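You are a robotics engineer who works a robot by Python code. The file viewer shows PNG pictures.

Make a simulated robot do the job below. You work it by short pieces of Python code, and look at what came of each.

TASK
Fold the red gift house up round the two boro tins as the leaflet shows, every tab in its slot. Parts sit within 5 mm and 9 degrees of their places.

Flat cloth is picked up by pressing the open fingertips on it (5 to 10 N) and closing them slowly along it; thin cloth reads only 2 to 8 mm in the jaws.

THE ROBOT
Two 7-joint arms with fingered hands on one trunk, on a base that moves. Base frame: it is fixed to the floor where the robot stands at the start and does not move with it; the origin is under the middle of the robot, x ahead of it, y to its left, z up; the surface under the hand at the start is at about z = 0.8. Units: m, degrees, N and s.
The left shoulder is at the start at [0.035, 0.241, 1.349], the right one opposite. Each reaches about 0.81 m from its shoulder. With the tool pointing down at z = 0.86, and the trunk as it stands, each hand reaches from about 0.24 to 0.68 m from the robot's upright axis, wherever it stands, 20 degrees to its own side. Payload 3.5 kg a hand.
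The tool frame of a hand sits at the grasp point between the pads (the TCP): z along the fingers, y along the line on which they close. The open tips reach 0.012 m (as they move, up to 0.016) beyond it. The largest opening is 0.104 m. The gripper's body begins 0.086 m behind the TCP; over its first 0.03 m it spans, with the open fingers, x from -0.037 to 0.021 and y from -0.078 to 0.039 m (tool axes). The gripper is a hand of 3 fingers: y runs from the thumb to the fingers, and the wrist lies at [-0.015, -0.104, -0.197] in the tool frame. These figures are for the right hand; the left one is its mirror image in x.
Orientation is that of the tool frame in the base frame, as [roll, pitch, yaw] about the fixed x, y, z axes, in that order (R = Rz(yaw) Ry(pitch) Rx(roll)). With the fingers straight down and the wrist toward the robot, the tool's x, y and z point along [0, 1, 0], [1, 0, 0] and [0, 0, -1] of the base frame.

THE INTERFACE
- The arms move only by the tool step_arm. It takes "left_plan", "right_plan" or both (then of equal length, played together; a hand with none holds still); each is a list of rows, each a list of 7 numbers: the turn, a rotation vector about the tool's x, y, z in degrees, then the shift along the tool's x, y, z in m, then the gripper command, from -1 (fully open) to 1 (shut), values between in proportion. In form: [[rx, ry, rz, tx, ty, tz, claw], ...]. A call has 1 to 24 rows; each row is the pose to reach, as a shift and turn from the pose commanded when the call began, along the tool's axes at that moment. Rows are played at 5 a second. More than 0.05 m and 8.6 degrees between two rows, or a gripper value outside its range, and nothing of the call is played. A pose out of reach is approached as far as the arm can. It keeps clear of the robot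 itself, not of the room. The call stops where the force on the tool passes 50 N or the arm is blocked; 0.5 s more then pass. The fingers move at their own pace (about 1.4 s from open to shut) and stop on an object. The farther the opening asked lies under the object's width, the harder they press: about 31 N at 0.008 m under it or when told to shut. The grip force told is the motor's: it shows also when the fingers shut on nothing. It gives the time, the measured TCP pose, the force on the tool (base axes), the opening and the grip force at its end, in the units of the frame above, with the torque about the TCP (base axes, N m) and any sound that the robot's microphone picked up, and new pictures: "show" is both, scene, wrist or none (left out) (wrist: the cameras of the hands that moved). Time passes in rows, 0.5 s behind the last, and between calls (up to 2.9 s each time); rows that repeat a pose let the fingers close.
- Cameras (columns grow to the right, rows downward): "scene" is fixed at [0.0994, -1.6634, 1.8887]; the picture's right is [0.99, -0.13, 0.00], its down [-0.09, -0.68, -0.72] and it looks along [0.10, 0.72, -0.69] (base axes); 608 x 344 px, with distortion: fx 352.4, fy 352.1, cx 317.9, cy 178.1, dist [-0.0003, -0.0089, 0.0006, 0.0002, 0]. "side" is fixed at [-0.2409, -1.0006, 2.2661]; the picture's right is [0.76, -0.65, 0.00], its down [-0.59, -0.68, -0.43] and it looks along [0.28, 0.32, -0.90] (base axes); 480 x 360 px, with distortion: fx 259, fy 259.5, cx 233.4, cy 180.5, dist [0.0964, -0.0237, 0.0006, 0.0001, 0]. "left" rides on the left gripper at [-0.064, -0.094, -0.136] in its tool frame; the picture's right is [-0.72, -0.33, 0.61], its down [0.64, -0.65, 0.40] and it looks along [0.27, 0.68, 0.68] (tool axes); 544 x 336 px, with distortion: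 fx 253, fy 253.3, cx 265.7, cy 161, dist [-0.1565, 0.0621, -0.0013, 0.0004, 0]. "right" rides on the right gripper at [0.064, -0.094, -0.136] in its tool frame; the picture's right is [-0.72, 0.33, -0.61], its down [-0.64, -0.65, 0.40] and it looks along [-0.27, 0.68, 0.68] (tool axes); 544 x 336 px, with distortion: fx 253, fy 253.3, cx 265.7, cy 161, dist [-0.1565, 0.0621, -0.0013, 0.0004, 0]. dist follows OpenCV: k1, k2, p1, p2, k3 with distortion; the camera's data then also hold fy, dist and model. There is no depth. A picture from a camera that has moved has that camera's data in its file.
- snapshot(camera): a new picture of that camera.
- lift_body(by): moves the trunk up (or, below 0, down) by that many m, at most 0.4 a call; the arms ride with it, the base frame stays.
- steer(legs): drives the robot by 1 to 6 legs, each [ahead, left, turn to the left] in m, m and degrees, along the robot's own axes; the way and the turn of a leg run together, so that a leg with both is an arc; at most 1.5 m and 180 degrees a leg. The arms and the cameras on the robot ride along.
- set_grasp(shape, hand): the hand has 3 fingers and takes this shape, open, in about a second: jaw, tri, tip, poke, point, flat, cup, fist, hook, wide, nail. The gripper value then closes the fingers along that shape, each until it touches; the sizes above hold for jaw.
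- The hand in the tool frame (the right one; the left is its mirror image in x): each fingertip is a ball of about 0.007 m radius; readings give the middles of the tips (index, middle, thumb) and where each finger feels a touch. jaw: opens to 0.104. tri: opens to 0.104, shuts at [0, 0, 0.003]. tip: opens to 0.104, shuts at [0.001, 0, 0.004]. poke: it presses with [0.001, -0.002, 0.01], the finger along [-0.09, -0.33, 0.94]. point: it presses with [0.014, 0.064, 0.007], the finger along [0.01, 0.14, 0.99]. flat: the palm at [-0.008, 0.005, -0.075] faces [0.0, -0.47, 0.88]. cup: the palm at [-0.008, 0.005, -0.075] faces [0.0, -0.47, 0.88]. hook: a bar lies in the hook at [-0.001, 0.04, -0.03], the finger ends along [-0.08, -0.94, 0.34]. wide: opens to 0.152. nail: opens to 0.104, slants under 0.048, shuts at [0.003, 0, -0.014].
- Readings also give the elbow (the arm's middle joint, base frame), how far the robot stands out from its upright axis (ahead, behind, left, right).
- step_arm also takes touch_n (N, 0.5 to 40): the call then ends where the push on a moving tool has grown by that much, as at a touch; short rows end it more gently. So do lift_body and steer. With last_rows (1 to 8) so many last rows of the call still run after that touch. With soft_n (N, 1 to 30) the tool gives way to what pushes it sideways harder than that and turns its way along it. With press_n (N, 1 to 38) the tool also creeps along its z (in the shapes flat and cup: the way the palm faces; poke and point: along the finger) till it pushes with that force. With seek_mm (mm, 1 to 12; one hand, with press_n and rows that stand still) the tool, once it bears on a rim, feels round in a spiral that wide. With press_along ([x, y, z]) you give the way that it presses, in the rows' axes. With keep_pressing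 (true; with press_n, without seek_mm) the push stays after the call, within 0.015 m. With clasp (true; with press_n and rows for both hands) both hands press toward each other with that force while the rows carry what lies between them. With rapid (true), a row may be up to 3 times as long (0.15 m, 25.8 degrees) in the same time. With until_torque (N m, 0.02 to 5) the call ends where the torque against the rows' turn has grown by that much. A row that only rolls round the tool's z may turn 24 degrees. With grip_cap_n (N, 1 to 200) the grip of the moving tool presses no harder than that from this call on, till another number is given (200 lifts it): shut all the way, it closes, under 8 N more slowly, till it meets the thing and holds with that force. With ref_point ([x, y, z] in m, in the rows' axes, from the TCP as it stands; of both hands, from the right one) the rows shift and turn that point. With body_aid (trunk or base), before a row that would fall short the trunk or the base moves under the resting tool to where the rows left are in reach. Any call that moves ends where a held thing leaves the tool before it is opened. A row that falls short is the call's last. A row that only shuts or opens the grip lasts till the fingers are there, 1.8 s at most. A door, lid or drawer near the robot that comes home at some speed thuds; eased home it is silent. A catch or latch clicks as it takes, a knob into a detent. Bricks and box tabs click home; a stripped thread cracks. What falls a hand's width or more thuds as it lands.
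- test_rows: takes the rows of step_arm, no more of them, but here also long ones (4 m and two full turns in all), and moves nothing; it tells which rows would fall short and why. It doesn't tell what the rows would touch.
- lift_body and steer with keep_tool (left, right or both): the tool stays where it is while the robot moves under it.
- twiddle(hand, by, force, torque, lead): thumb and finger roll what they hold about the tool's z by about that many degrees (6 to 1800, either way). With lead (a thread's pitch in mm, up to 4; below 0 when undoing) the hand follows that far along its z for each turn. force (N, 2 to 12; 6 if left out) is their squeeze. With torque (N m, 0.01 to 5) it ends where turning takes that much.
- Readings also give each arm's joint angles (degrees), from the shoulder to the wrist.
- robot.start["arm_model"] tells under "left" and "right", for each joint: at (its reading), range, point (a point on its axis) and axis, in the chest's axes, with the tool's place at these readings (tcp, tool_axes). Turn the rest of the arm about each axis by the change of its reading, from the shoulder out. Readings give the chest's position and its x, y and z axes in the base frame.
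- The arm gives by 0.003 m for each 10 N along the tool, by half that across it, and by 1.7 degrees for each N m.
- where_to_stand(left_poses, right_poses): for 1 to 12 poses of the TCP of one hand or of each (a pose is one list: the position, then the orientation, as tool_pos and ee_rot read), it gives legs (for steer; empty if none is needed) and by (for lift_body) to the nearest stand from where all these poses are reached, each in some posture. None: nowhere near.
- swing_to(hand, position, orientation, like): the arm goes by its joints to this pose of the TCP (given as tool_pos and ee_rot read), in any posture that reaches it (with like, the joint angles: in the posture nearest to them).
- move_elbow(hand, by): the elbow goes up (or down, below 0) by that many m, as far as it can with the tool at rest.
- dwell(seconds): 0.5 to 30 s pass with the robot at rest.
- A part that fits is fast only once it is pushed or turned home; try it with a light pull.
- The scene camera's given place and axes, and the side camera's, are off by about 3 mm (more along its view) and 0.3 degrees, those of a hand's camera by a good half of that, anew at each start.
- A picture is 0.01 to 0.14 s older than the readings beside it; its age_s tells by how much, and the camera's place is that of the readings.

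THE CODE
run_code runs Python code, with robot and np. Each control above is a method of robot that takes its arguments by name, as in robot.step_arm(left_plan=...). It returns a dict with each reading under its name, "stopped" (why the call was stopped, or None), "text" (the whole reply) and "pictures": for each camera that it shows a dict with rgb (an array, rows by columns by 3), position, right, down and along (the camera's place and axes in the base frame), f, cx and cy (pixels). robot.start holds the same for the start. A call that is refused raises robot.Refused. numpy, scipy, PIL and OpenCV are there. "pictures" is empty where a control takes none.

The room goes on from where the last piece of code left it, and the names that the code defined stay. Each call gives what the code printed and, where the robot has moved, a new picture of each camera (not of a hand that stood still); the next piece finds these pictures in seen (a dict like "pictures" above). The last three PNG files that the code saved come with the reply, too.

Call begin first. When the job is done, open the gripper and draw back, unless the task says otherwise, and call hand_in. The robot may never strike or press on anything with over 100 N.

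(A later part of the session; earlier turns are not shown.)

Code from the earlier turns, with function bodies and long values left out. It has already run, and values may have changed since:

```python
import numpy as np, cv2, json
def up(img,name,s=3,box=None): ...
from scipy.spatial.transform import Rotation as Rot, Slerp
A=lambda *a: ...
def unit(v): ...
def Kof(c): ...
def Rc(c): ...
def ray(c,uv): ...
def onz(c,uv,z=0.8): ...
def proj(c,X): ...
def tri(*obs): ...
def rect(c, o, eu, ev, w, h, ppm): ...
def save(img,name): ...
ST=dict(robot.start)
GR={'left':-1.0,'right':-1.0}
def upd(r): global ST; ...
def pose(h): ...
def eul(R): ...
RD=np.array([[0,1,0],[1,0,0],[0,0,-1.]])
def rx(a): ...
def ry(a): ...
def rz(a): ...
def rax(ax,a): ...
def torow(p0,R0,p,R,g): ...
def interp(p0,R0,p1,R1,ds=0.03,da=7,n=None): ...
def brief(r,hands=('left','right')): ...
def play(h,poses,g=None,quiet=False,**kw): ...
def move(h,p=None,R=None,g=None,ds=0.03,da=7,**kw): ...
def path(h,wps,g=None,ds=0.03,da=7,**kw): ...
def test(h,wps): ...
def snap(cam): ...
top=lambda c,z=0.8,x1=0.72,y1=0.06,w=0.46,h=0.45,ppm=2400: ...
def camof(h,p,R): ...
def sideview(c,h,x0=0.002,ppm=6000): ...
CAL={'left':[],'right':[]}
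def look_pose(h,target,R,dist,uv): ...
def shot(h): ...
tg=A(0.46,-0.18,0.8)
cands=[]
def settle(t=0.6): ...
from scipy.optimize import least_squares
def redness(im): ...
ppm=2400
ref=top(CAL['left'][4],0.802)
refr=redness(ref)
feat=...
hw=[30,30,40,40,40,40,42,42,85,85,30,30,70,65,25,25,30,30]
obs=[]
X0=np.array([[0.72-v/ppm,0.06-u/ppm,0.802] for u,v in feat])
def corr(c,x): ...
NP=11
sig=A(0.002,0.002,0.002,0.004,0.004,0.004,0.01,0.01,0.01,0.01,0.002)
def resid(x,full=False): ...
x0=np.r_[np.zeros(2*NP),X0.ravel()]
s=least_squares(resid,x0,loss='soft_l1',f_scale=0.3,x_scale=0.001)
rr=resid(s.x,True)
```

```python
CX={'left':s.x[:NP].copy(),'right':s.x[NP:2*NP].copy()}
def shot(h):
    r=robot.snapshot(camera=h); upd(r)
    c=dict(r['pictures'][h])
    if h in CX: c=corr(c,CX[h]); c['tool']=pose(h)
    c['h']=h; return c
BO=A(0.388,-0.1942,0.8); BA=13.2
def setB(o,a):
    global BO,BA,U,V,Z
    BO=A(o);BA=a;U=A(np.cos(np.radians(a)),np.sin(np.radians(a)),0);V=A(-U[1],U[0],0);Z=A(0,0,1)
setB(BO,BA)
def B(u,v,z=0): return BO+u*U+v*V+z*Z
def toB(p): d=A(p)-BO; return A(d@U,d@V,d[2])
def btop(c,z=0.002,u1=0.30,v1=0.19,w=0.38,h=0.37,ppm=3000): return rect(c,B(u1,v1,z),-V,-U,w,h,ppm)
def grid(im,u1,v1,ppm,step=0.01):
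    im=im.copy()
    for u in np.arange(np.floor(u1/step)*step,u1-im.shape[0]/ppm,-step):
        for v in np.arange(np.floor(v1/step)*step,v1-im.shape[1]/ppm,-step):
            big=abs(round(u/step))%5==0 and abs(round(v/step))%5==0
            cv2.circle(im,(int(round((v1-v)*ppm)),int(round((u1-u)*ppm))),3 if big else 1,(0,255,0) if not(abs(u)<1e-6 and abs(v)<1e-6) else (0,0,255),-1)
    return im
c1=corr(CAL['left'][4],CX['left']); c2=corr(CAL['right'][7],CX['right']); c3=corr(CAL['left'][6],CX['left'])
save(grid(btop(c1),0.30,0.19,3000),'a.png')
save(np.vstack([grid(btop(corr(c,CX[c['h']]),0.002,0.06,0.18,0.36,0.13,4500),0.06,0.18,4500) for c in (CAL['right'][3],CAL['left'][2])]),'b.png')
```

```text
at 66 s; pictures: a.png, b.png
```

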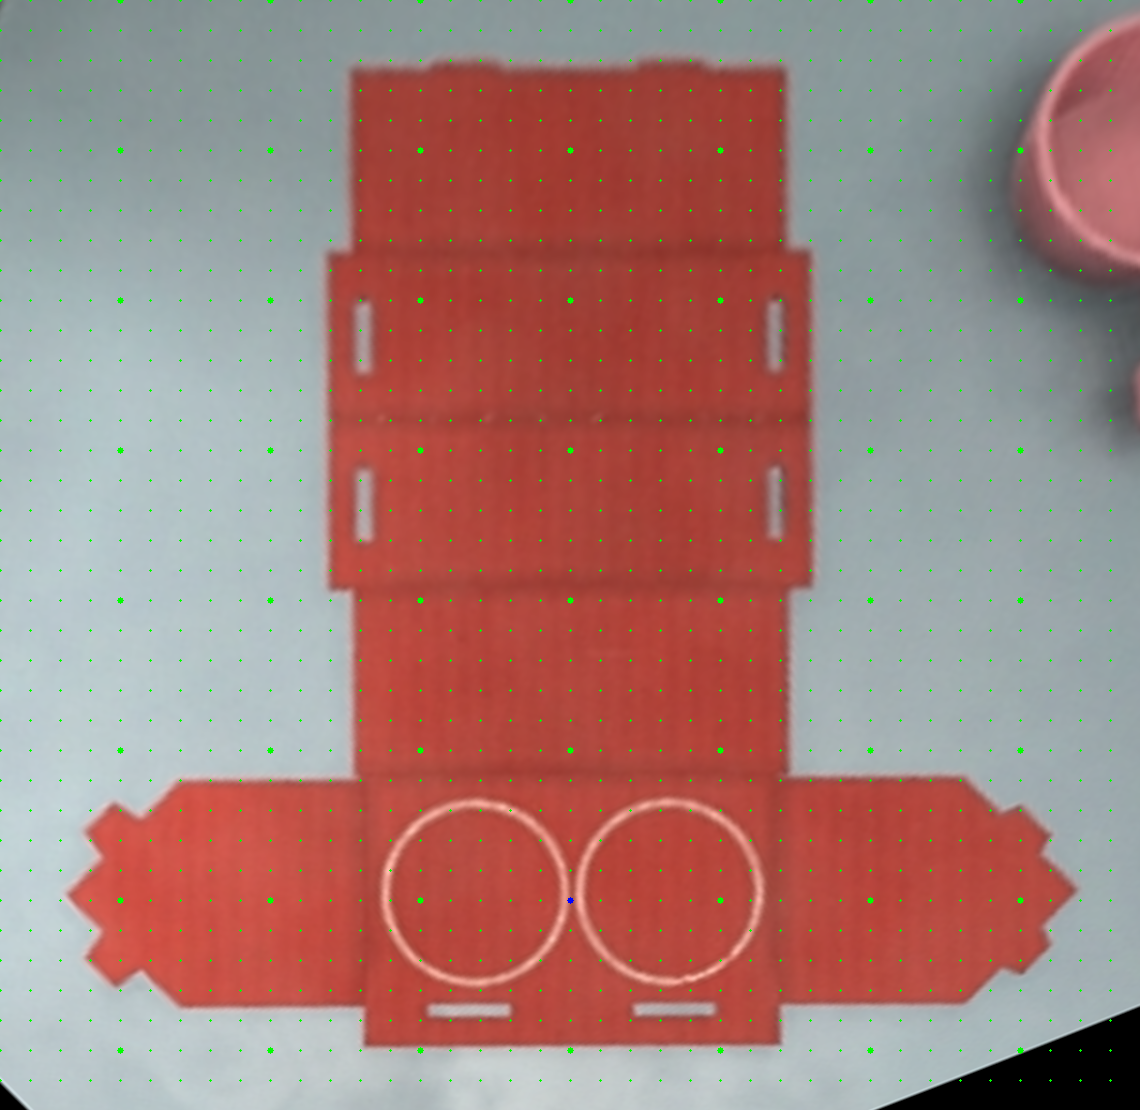

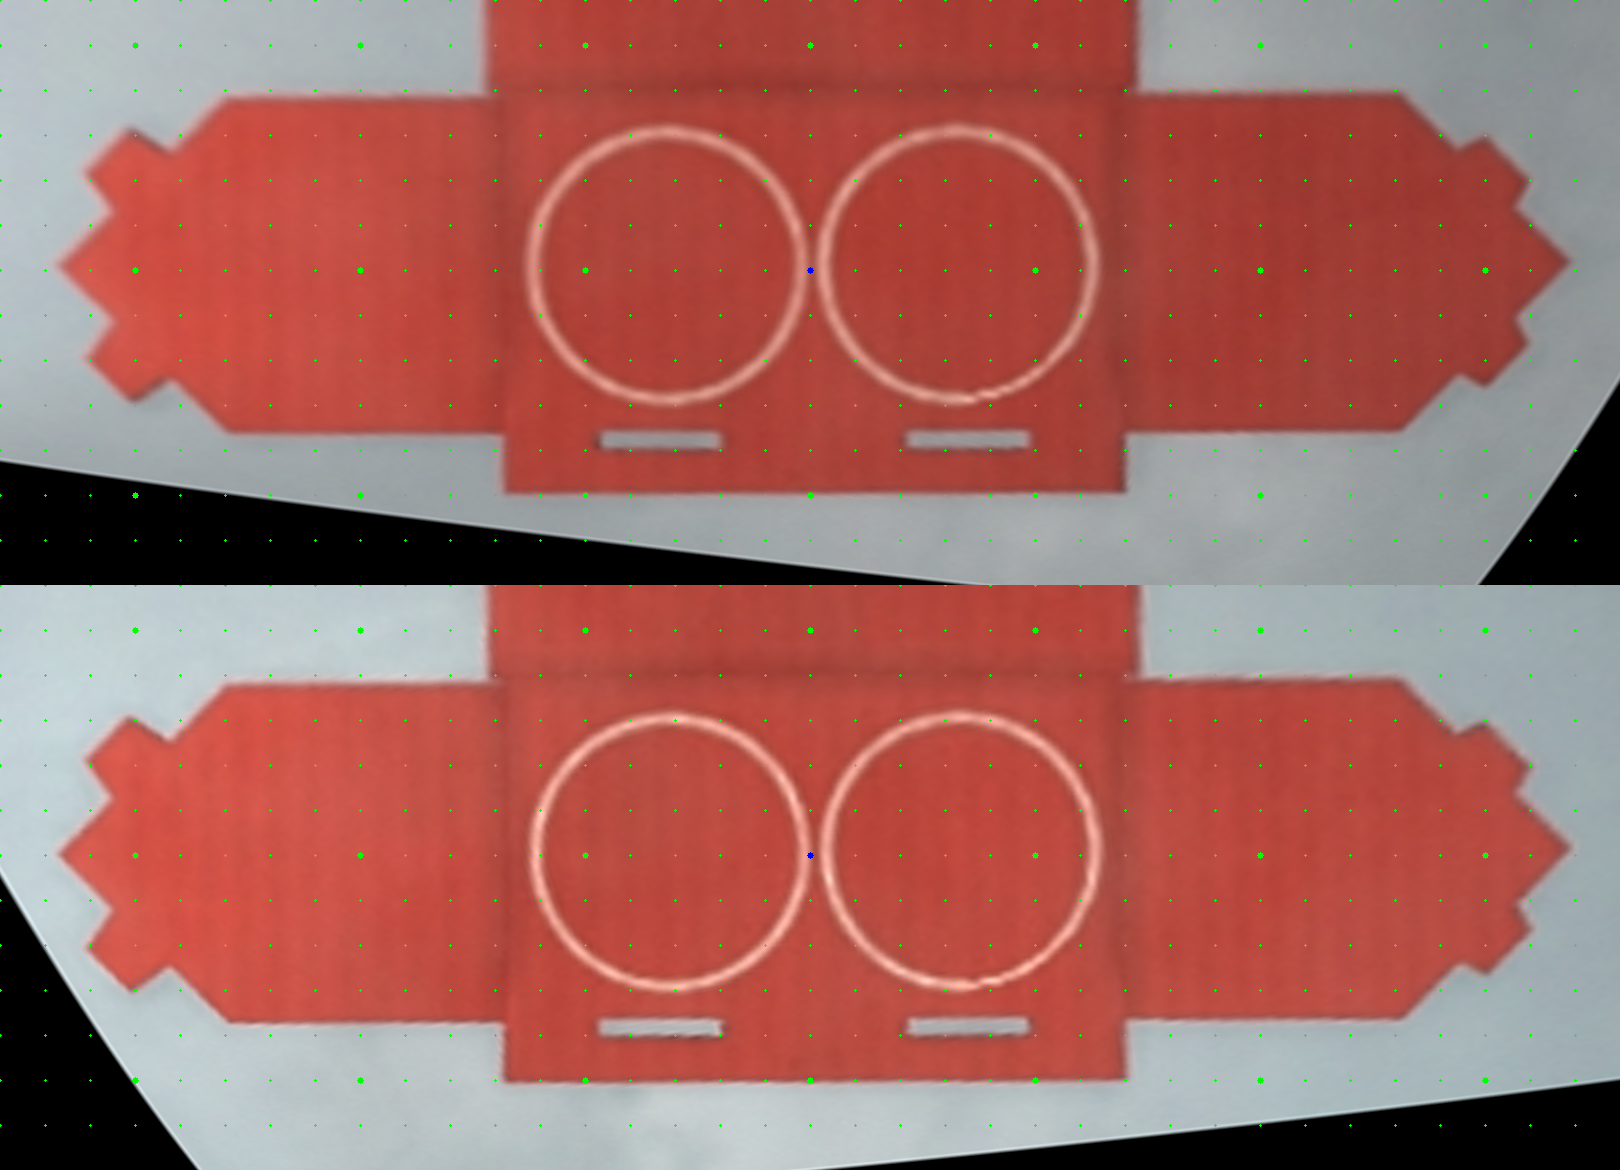

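```python
setB(B(0.0014,-0.001),13.4); print(BO)
c=shot('right')
save(grid(btop(c,0.012,0.30,0.05,0.45,0.42,2400),0.30,0.05,2400),'a.png')
RGr=rz(BA+90)@RD
RGl=rz(BA-90)@RD
def t1(h,p,R):
    p0,R0=pose(h); t=robot.test_rows(**{h+'_plan':[torow(p0,R0,p,R,GR[h])]})['text'].split('\n')[0]; print(h,np.round(p,3),np.round(eul(R)),t); return t.startswith('every')
t1('right',B(0,-0.15,0.005),RGr); t1('right',B(0,-0.02,0.10),RGr)
t1('left',B(0,0.15,0.005),RGl); t1('left',B(0,0.02,0.10),RGl)
t1('left',B(0,0.04,0.01),rax(U,-25)@RGl); t1('right',B(0,-0.04,0.01),rax(U,25)@RGr)
```

```text
[ 0.3896 -0.1949  0.8   ]
right [ 0.424 -0.341  0.805] [-180.    0. -167.] right hand would fall short: row 1 (row 1: the arm is stretched; short by 0.003 m and 1.0 degrees; the last pose is in reach with the trunk moved by -0.1 m; with body_aid the robot looks for a place from which the rows are in reach)
right [ 0.394 -0.214  0.9  ] [-180.    0. -167.] every row is in reach
left [ 0.355 -0.049  0.805] [180.   0.  13.] every row is in reach
left [ 0.385 -0.175  0.9  ] [180.   0.  13.] every row is in reach
left [ 0.38  -0.156  0.81 ] [155.   0.  13.] every row is in reach
right [ 0.399 -0.234  0.81 ] [ 155.    0. -167.] right hand would fall short: row 1 (row 1: the arm is stretched; short by 0.022 m and 7.0 degrees; the last pose is in reach with the trunk moved by -0.1 m; with body_aid the robot looks for a place from which the rows are in reach)
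at 66 s; pictures: scene, side, a.png
```

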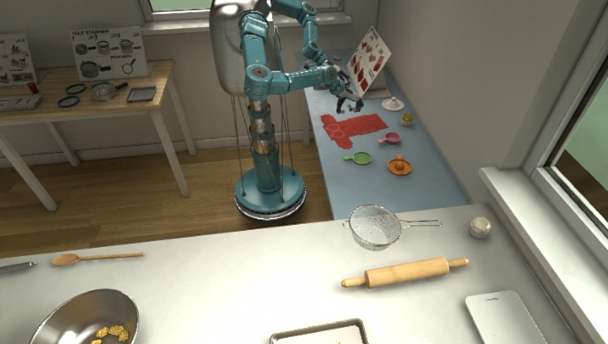

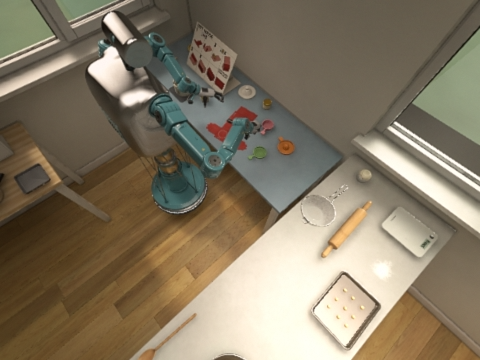

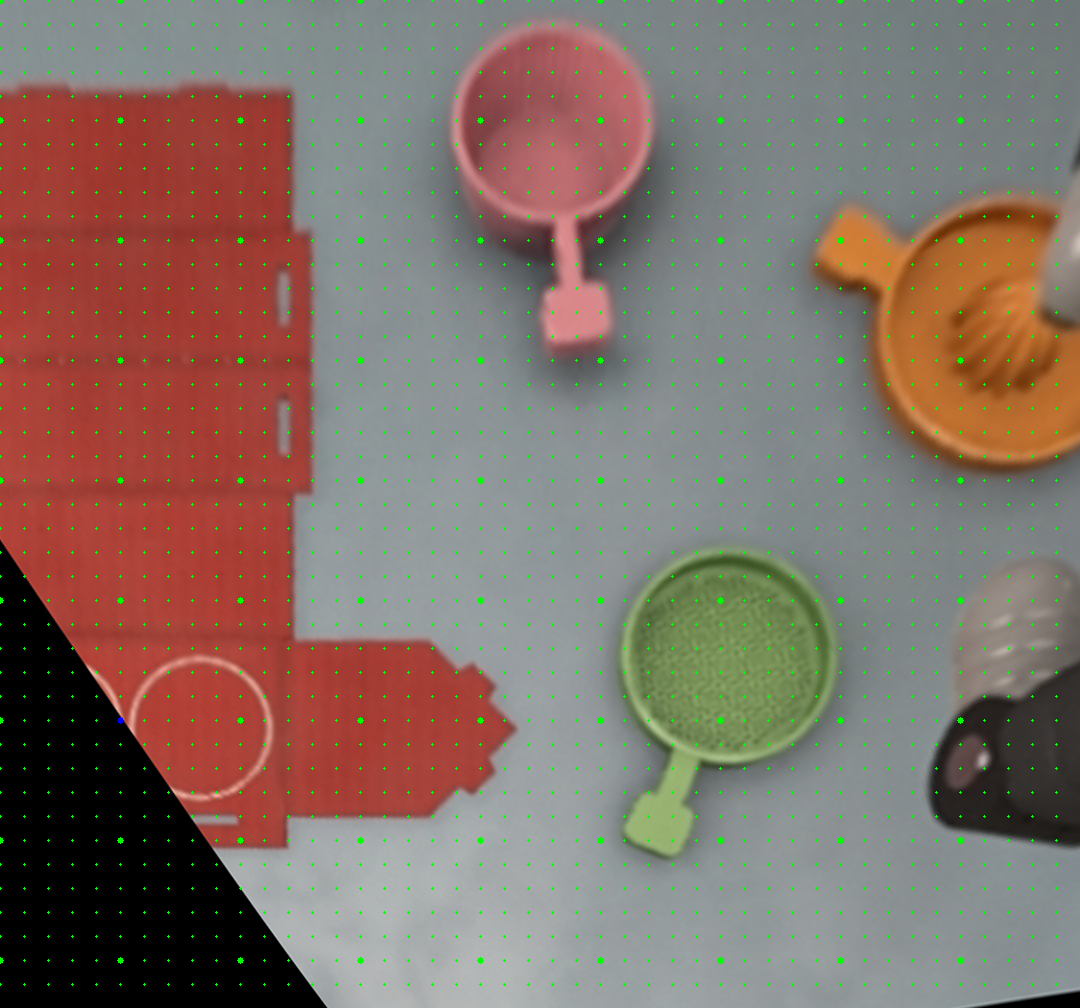

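```python
CMD={h:pose(h) for h in('left','right')}
def sync(h=None):
    for k in ([h] if h else ['left','right']): CMD[k]=pose(k)
def play2(plans,quiet=False,hold=1,**kw):
    # plans: {hand:[(p,R[,g]),...]}
    n=max(len(v) for v in plans.values())+hold
    plans={h:list(v)+[v[-1]]*(n-len(v)) for h,v in plans.items()}
    r=None
    for i in range(0,n,24):
        args={}
        for h,v in plans.items():
            p0,R0=CMD[h]; rows=[]
            for q in v[i:i+24]:
                if len(q)>2: GR[h]=q[2]
                rows.append(torow(p0,R0,q[0],q[1],GR[h]))
            args[h+'_plan']=rows
        r=upd(robot.step_arm(**args,**kw))
        for h,v in plans.items():
            q=v[i:i+24][-1]; pm,Rm=pose(h)
            if r['stopped'] or 'press_n' in kw or 'soft_n' in kw or np.linalg.norm(pm-q[0])>0.012: CMD[h]=(pm,Rm)
            else: CMD[h]=(A(q[0]),q[1])
        if r['stopped']: break
    if not quiet: brief(r,tuple(plans))
    return r
def play(h,poses,g=None,**kw):
    if g is not None: GR[h]=g
    return play2({h:poses},**kw)
def move(h,p=None,R=None,g=None,ds=0.03,da=7,**kw):
    p0,R0=CMD[h]
    return play(h,interp(p0,R0,p0 if p is None else A(p),R0 if R is None else R,ds,da),g,**kw)
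def mkpath(h,wps,ds=0.03,da=7):
    p0,R0=CMD[h]; out=[]
    for w in wps:
        p1=p0 if w[0] is None else A(w[0]); R1=R0 if w[1] is None else w[1]
        out+=interp(p0,R0,p1,R1,ds,da); p0,R0=p1,R1
    return out
def path(h,wps,g=None,ds=0.03,da=7,**kw): return play(h,mkpath(h,wps,ds,da),g,**kw)
def trim(h,k=0.5):
    # in free air: pull the tracked command toward the reading
    pm,Rm=pose(h); p,R=CMD[h]
    CMD[h]=(p+k*(pm-p),R@Rot.from_rotvec(k*Rot.from_matrix(R.T@Rm).as_rotvec()).as_matrix())
def brief(r,hands=('left','right')):
    if r.get('stopped'): print('STOPPED:',r['stopped'])
    for h in hands:
        F=A(r[h+'_contact_force'])
        print(h,'t',r['time'],'B',np.round(toB(r[h+'_tool_pos'])*1000,1),'rot',r[h+'_ee_rot'],'F(uvz)',np.round([F@U,F@V,F[2]],1),'w',r[h+'_gripper_width'],'gf',r[h+'_grip_force'])
    known=set(robot.start.keys())
    ex={k:v for k,v in r.items() if k not in known and 'allow a turn' not in k}
    if ex: print('   extra',ex)
play2({'left':mkpath('left',[((0.42,0.15,1.12),RD)]),'right':mkpath('right',[((0.42,-0.26,1.12),RD)])})
r=upd(robot.steer(legs=[[0,-0.25,0],[0,0,12]])); print(r['stopped'],r['robot x, y, heading'])
r=upd(robot.lift_body(by=-0.10)); sync(); print(r['text'])
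```

```text
left t 68.5 B [110.7 326.9 318.2] rot [179.8, 0.2, 90.4] F(uvz) [-0.3  0.1  0. ] w 0.1041 gf 0.0
right t 68.5 B [ 15.5 -70.3 320.7] rot [179.8, 0.0, 90.1] F(uvz) [ 0.  -0.4 -0.5] w 0.0361 gf 0.0
None [0.002, -0.2499, 12.1]
time: 73.2
left_tool_pos: [0.3814, -0.0137, 1.0186]
left_ee_rot: [179.9, 0.2, 102.4]
left_contact_force: [-0.4, -0.5, 0.9]
left_wrist_torque: [0.03, -0.02, -0.02]
left_gripper_width: 0.1041
left_grip_force: 0.1
left_shape: jaw
left_fingertips: [[-0.0056, 0.0576, 0.0027], [0.0108, 0.0591, 0.0049], [-0.0004, -0.0592, 0.0024]]
left_joint angles: [60.4, 41.4, -59.6, 135.3, 36.9, -103.6, 72.5]
left_elbow: [0.1681, 0.2187, 1.122]
right_tool_pos: [0.4656, -0.4137, 1.021]
right_ee_rot: [179.8, 0.0, 102.1]
right_contact_force: [0.5, 0.3, -0.4]
right_wrist_torque: [-0.03, 0.0, 0.0]
right_gripper_width: 0.0361
right_grip_force: 0.0
right_shape: nail
right_fingertips: [[0.0012, 0.0251, -0.0141], [-0.0075, -0.0039, -0.0472], [0.0022, -0.0261, -0.0149]]
right_joint angles: [31.9, 51.3, -22.1, 137.3, 40.3, -97.8, 47.6]
right_elbow: [0.2593, -0.6722, 1.0844]
trunk travel left (down, up): [-0.344, 0.41]
robot x, y, heading: [0.0019, -0.2499, 12.1]
stands out: [0.496, 0.24, 0.494, 0.544]
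chest position: [0.0342, -0.2416, 1.249]
chest axes: [[0.9736, 0.2075, -0.0947], [-0.2084, 0.978, 0.0], [0.0926, 0.0198, 0.9955]]
at 73 s; pictures: scene, right, left, side
```

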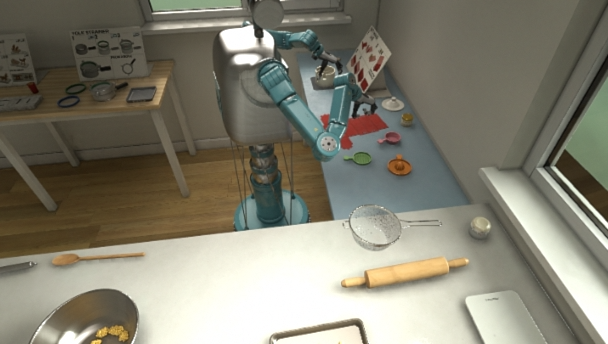

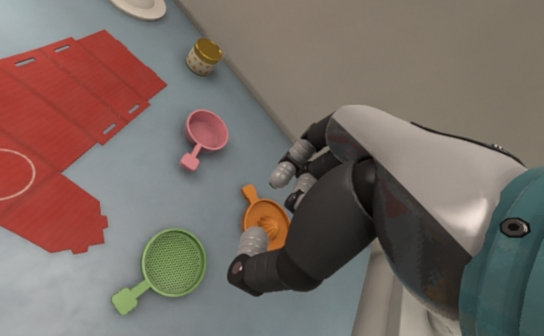

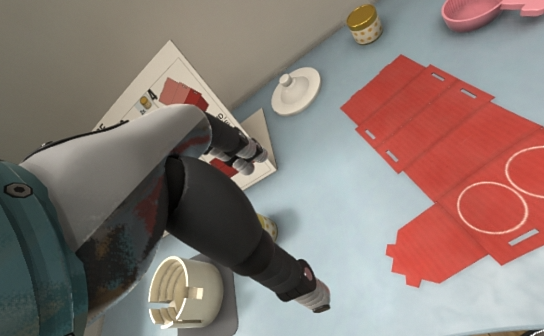

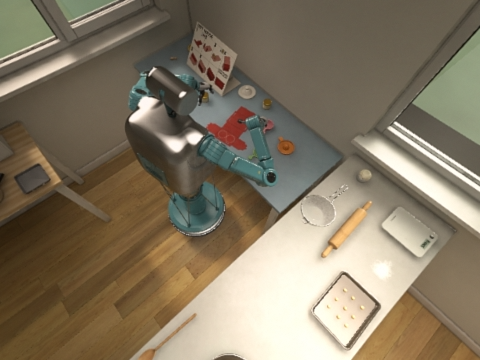

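```python
TH=0.002; HZ=0.001
GH=0.069; UB=0.0395; LEN=[0.062,0.0555,0.0555,0.061]
def gable_poly(tab):
    w,h=0.0375,0.061; s=np.sqrt(.5); ap=A(0,h+w)
    pts=[(w,0),(w,h)]
    d=A(s,-s); n=A(s,s)
    side=[ap+0.0335*d,ap+0.0325*d+tab*n,ap+0.0185*d+tab*n,ap+0.0175*d]
    pts+=[tuple(q) for q in side]+[tuple(ap)]+[(-q[0],q[1]) for q in side[::-1]]+[(-w,h),(-w,0)]
    return pts
def gpt(sgn,ang,u,r,n=0):
    # point on gable: sgn +1 left, -1 right; r from hinge; n toward its outer (under) side
    a=np.radians(ang); return B(u,sgn*(GH+r*np.cos(a)+n*np.sin(a)),HZ+r*np.sin(a)-n*np.cos(a))
def chain(angs):
    p=A(UB,HZ); out=[]; t=0
    for a,l in zip(angs,LEN):
        t+=a; d=A(np.cos(np.radians(t)),np.sin(np.radians(t))); out.append((p.copy(),d,t)); p=p+l*d
    return out
def spt(angs,k,s,v,n=0):
    # point on strip panel k, s from its hinge, n toward its outer (under) side
    p,d,t=chain(angs)[k]; q=p+s*d+n*A(d[1],-d[0]); return B(q[0],v,q[1])
def model(gl=0,gr=0,angs=(0,0,0,0)):
    Ls=[]
    Ls.append([B(UB,GH,HZ),B(UB,-GH,HZ),B(-0.051,-GH,HZ),B(-0.051,GH,HZ)])
    for sg in(1,-1):
        Ls.append([B(-0.039+a,sg*0.034+b,TH) for a,b in[(.002,.0135),(.002,-.0135),(-.002,-.0135),(-.002,.0135)]])
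        Ls.append([B(0.03*np.cos(t),sg*0.032+0.03*np.sin(t),TH) for t in np.linspace(0,2*np.pi,24)])
    if gl is not None: Ls.append([gpt(1,gl,u,r) for u,r in gable_poly(0.009)])
    if gr is not None: Ls.append([gpt(-1,gr,u,r) for u,r in gable_poly(0.0065)])
    if angs is not None:
        for k,w in enumerate([0.0725,0.0805,0.0805,0.0725]):
            if k<3: Ls.append([spt(angs,k,s_,v) for s_,v in[(0,w),(0,-w),(LEN[k],-w),(LEN[k],w)]])
            else:
                l=LEN[3]; e=[(l,-w),(l,-.046),(l+.003,-.045),(l+.003,-.023),(l,-.022)]
                Ls.append([spt(angs,k,s_,v) for s_,v in[(0,w),(0,-w)]+e+[(a,-b) for a,b in e[::-1]]])
            if k in(1,2):
                for sg in(1,-1): Ls.append([spt(angs,k,0.0278+a,sg*0.0687+b) for a,b in[(.012,.0025),(.012,-.0025),(-.012,-.0025),(-.012,.0025)]])
    return Ls
def overlay(c,Ls=None,s=3,box=None,pts=(),col=(0,255,0)):
    im=cv2.resize(c['rgb'],None,fx=s,fy=s,interpolation=cv2.INTER_CUBIC)
    for Lp in (Ls or []):
        Lp=list(Lp)+[Lp[0]]
        for a,b in zip(Lp[:-1],Lp[1:]):
            q=proj(c,np.linspace(a,b,6))
            if (q>-5000).all(): cv2.polylines(im,[np.round(((q+0.5)*s-0.5)*8).astype(np.int32)],False,col,1,cv2.LINE_AA,3)
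    for X in pts:
        q=proj(c,X)[0]
        if q[0]>-5000: cv2.circle(im,tuple(np.round((q+0.5)*s-0.5).astype(int).tolist()),3,(255,255,0),-1)
    if box is not None: im=im[int(box[1]*s):int(box[3]*s),int(box[0]*s):int(box[2]*s)]
    return im
cl=shot('left'); cr=shot('right')
save(np.hstack([overlay(cl,model(),3,(274,0,544,336)),overlay(cr,model(),3,(0,0,270,336))]),'a.png')
RGr=rz(BA+90)@RD; RGl=rz(BA-90)@RD
t1('right',B(0,-0.15,0.005),RGr); t1('right',B(0,-0.02,0.10),RGr)
t1('left',B(0,0.15,0.005),RGl); t1('left',B(0,0.02,0.10),RGl)
t1('left',B(0,0.04,0.01),rax(U,-25)@RGl); t1('right',B(0,-0.04,0.01),rax(U,25)@RGr)
```

```text
right [ 0.424 -0.341  0.805] [-180.    0. -167.] every row is in reach
right [ 0.394 -0.214  0.9  ] [-180.    0. -167.] every row is in reach
left [ 0.355 -0.049  0.805] [180.   0.  13.] every row is in reach
left [ 0.385 -0.175  0.9  ] [180.   0.  13.] every row is in reach
left [ 0.38  -0.156  0.81 ] [155.   0.  13.] every row is in reach
right [ 0.399 -0.234  0.81 ] [ 155.    0. -167.] every row is in reach
at 73 s; pictures: scene, side, a.png
```

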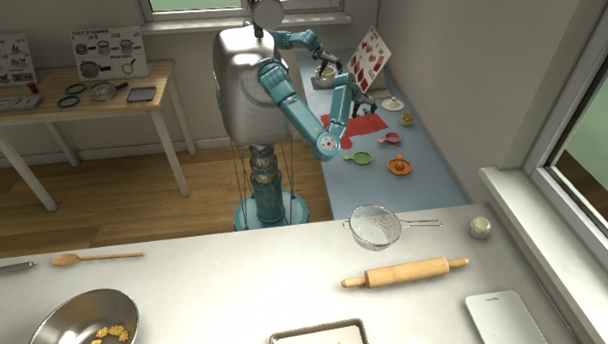

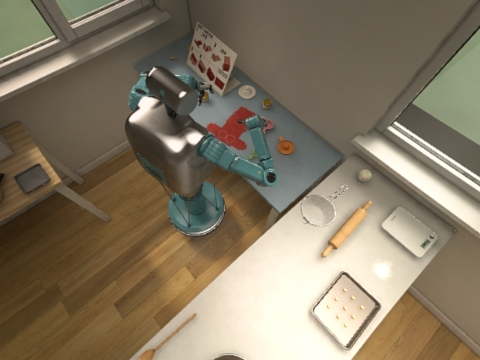

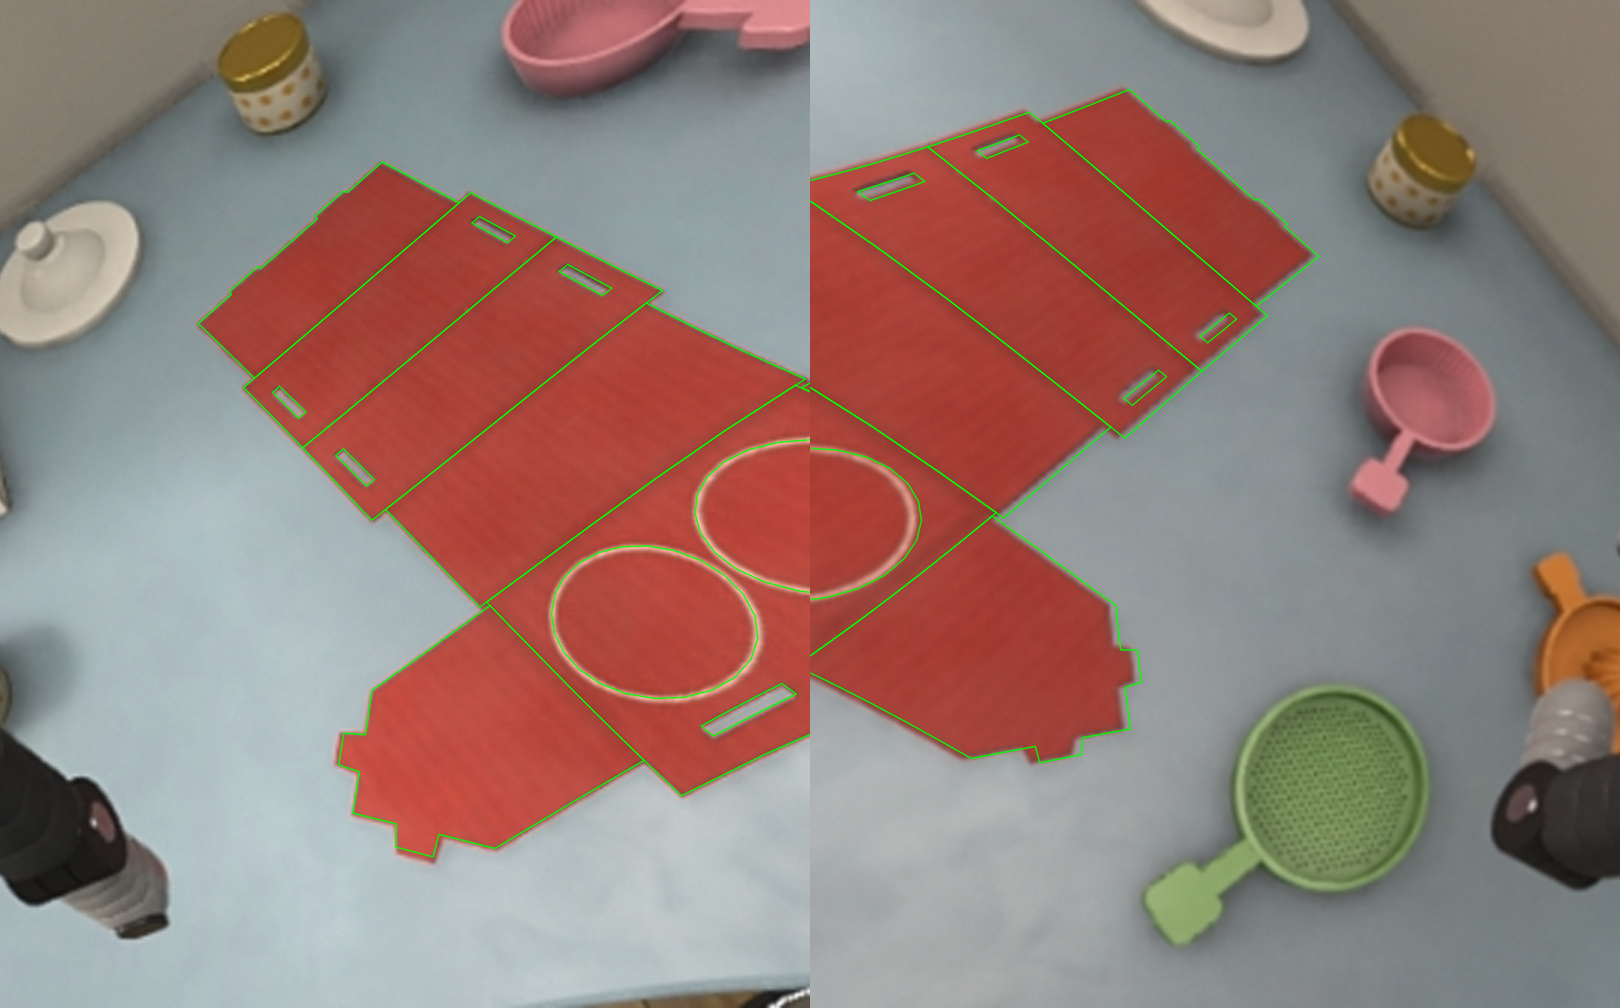

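```python
r=upd(robot.set_grasp(shape='tip',hand='left')); GR['left']=-1
RL=rz(-8)@ry(-55)@RD
pl=A(0.55,-0.05,0.99)
cc=camof('left',pl,RL); d=ray(cc,(420,150)); print(cc['position'],d)
RR=rz(90+np.degrees(np.arctan2(d[1],d[0])))@RD
pr=cc['position']+0.14*d-RR@A(0,-0.025,-0.005)
t1('left',pl,RL); t1('right',pr,RR)
move('left',pl,RL); move('right',pr,RR)
outs=[]
for g in (0.3,0.1,0.0,-0.1):
    move('right',g=g,hold=3,quiet=True); c=shot('left'); p,R=pose('right'); print(g,ST['right_fingertips'],ST['right_gripper_width'],R.T@(c['position']-p))
    ppm=12000
    im=rect(c,p+R@A(0.002,-0.01,-0.03),-R[:,1],R[:,2],0.06,0.04,ppm).copy()
    for yy in np.arange(-0.07,-0.009,0.005):
        for zz in np.arange(-0.03,0.01,0.005): cv2.circle(im,(int((-0.01-yy)*ppm),int((zz+0.03)*ppm)),2,(0,255,0),-1)
    t=ST['right_fingertips'][2]; cv2.circle(im,(int((-0.01-t[1])*ppm),int((t[2]+0.03)*ppm)),int(0.007*ppm),(255,255,0),1)
    outs.append(im)
save(np.vstack([np.hstack(outs[:2]),np.hstack(outs[2:])]),'a.png')
```

```text
[ 0.3798 -0.0905  0.9896] [ 0.9334 -0.3194 -0.1636]
left [ 0.55 -0.05  0.99] [125.   0.  82.] every row is in reach
right [ 0.519 -0.112  0.962] [180.   0. 161.] every row is in reach
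left t 77.2 B [189.3 104.3 188.9] rot [125.0, -0.2, 82.2] F(uvz) [-0.2  0.5 -0.1] w 0.098 gf 0.0
right t 80.2 B [144.6  50.3 163. ] rot [-179.8, 0.2, 161.0] F(uvz) [ 0.2 -0.1 -0.2] w 0.0361 gf 0.0
0.3 [[0.0012, 0.0251, -0.0141], [-0.0075, -0.0039, -0.0472], [0.0022, -0.0261, -0.0149]] 0.0361 [ 0.1392 -0.0311 -0.0288]
0.1 [[0.001, 0.0297, -0.0136], [-0.0075, -0.0039, -0.0472], [0.0007, -0.0313, -0.0149]] 0.046 [ 0.1391 -0.0312 -0.0287]
0.0 [[0.0, 0.0326, -0.0109], [-0.0075, -0.0039, -0.0472], [-0.0002, -0.0337, -0.0118]] 0.0525 [ 0.1391 -0.0312 -0.0287]
-0.1 [[0.0, 0.0347, -0.007], [-0.0075, -0.0039, -0.0472], [-0.0005, -0.0358, -0.0079]] 0.0569 [ 0.1391 -0.0312 -0.0287]
at 87 s; pictures: scene, right, left, side, a.png
```

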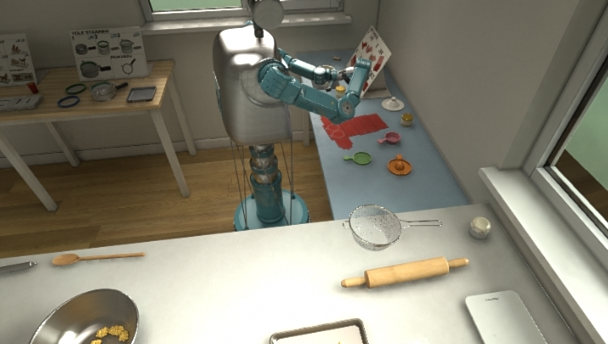

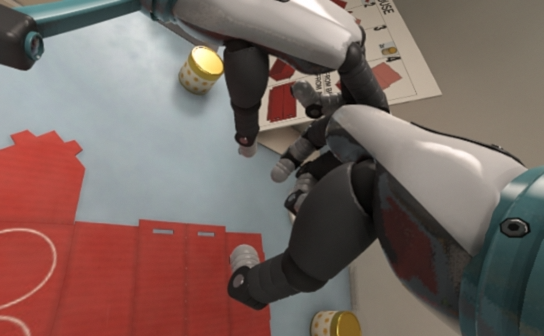

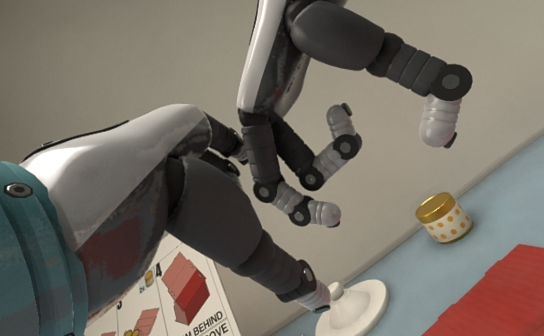

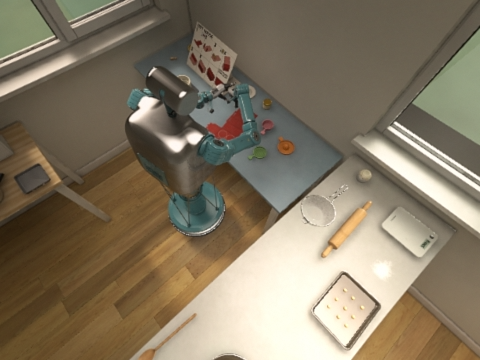

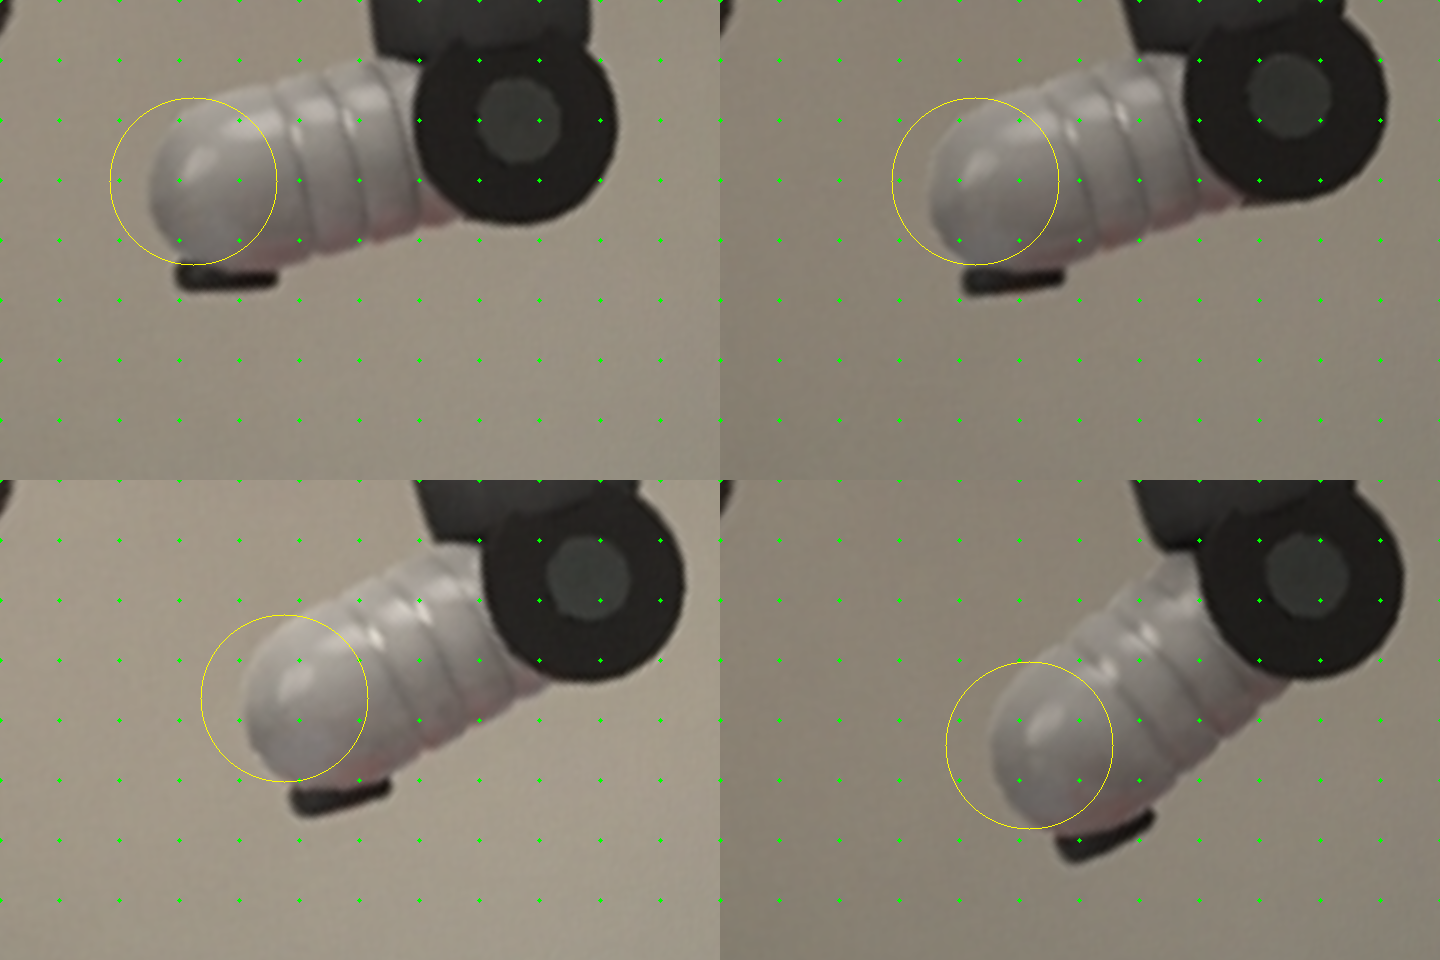

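```python
def tips(h):
    p,R=pose(h); return np.array([p+R@A(t) for t in ST[h+'_fingertips']])
def tipsB(h): return np.round(np.array([toB(t) for t in tips(h)])*1000,1)
def tcp_for(h,X,R,i=2): return A(X)-R@A(ST[h+'_fingertips'][i])
RN_r=rz(BA+78)@ry(-12)@RD
move('right',CMD['right'][0]+A(0.0,-0.15,0),g=0.0)
p=tcp_for('right',B(-0.002,-0.178,0.06),RN_r); t1('right',p,RN_r)
move('right',p,RN_r)
RH_l=rax(U,-30)@rz(BA)@RD
t1('left',B(0,0.035,0.06),RH_l); t1('left',B(0,0.035,0.01),RH_l)
path('left',[(B(0.05,0.06,0.18),RH_l),(B(0,0.035,0.05),RH_l)],g=0.0)
settle(); trim('left'); trim('right')
print(tipsB('left'),tipsB('right'),ST['left_fingertips'])
```

```text
right t 91.0 B [108.6 -98.8 161.6] rot [-179.9, 0.2, 160.9] F(uvz) [0.3 0.2 0.1] w 0.0515 gf 0.1
right [ 0.428 -0.333  0.855] [ 168.    0. -179.] every row is in reach
right t 93.0 B [   5.  -145.1   55.6] rot [167.8, 0.1, -178.5] F(uvz) [-0.9 -0.7 -0.6] w 0.0514 gf 0.1
left [ 0.381 -0.161  0.86 ] [180.  30. 103.] every row is in reach
left [ 0.381 -0.161  0.81 ] [180.  30. 103.] every row is in reach
left t 96.8 B [-0.  33.1 49.1] rot [180.0, 30.1, 103.5] F(uvz) [-0.5  0.2 -0.1] w 0.0496 gf 0.0
[[ 33.6  31.5  45.9]
 [ -2.9  65.   85.6]
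 [-33.   31.   46.9]] [[  11.8 -115.7   73.2]
 [  11.3 -160.6  101.4]
 [  -1.7 -179.2   60.9]] [[0.0, 0.0334, 0.0041], [0.0092, -0.003, -0.0471], [-0.0007, -0.0332, 0.0035]]
at 97 s; pictures: scene, right, left, side
```

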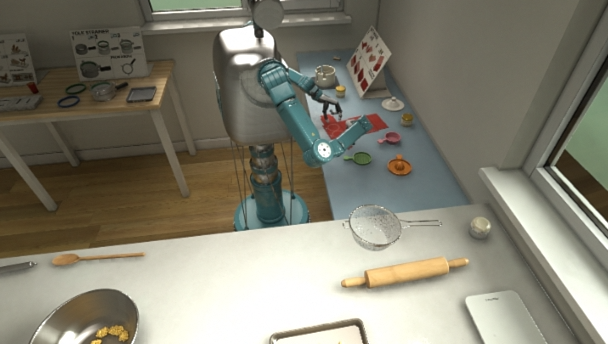

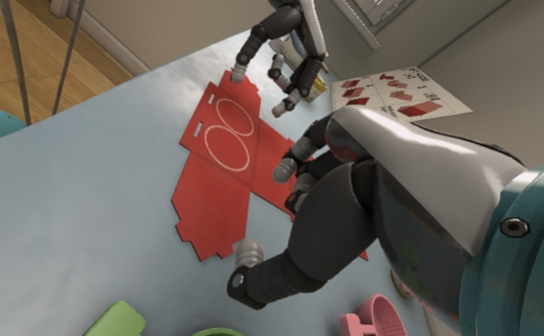

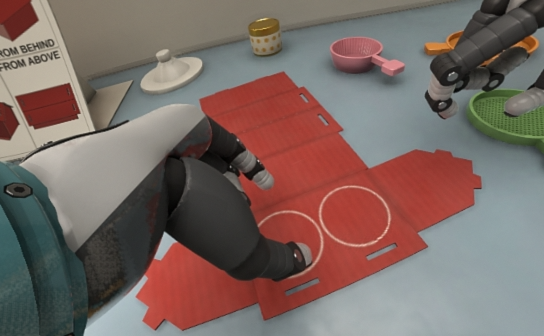

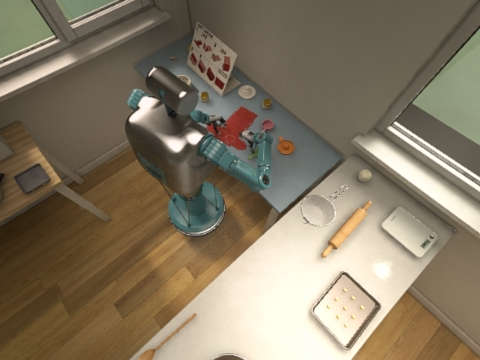

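```python
move('left',B(0,0.037,0.022),g=0.2,hold=2)
r=move('left',B(0,0.037,0.002),ds=0.002,touch_n=2.5); print(tipsB('left'))
r=settle(); brief(r)
p=tcp_for('right',B(-0.002,-0.178,0.02),RN_r)
move('right',p,RN_r,ds=0.015)
cl=shot('left'); cr=shot('right')
save(overlay(cl,model(),5,(330,20,544,230),pts=tips('right')),'a.png')
save(overlay(cr,model(),5,(130,120,330,336),pts=tips('right')),'b.png')
print(tipsB('right'))
```

```text
left t 98.3 B [ 1.8 36.6 22. ] rot [-179.9, 30.1, 103.6] F(uvz) [0.  0.1 0.7] w 0.0421 gf 0.1
   extra {'left_mean force': [0.21, -0.05, -0.3], 'right_mean force': [0.0, 0.23, 0.08]}
STOPPED: stopped in row 6 (left hand): the force on the tool changed by as much as was asked; the commanded pose now lies on the row's line, as far along as the tool got
left t 100.0 B [-0.3 38.  15.2] rot [-179.9, 30.1, 103.6] F(uvz) [ 0.9  0.3 -0.2] w 0.0403 gf 0.0
   extra {'stopped in row 6 (left hand)': "the force on the tool changed by as much as was asked; the commanded pose now lies on the row's line, as far along as the tool got"}
[[ 26.1  36.5  12.3]
 [ -4.4  69.4  51.2]
 [-29.5  35.7  13.1]]
left t 100.6 B [-0.3 37.9 15.2] rot [-179.9, 30.1, 103.6] F(uvz) [-0.1  0.   1. ] w 0.0403 gf 0.1
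right t 100.6 B [   5.5 -144.7   56. ] rot [167.9, -0.1, -178.6] F(uvz) [ 0.3 -0.8 -0.4] w 0.0514 gf 0.0
   extra {'left_mean force': [0.18, 0.27, 0.5], 'right_mean force': [-0.03, 0.61, 0.02]}
right t 101.6 B [   5.  -143.4   15.5] rot [167.8, -0.1, -178.6] F(uvz) [ 0.3  0.  -0.5] w 0.0514 gf 0.0
[[  11.3 -114.5   32.7]
 [  10.8 -159.4   60.9]
 [  -2.2 -178.    20.3]]
at 102 s; pictures: scene, right, left, side, a.png, b.png
```

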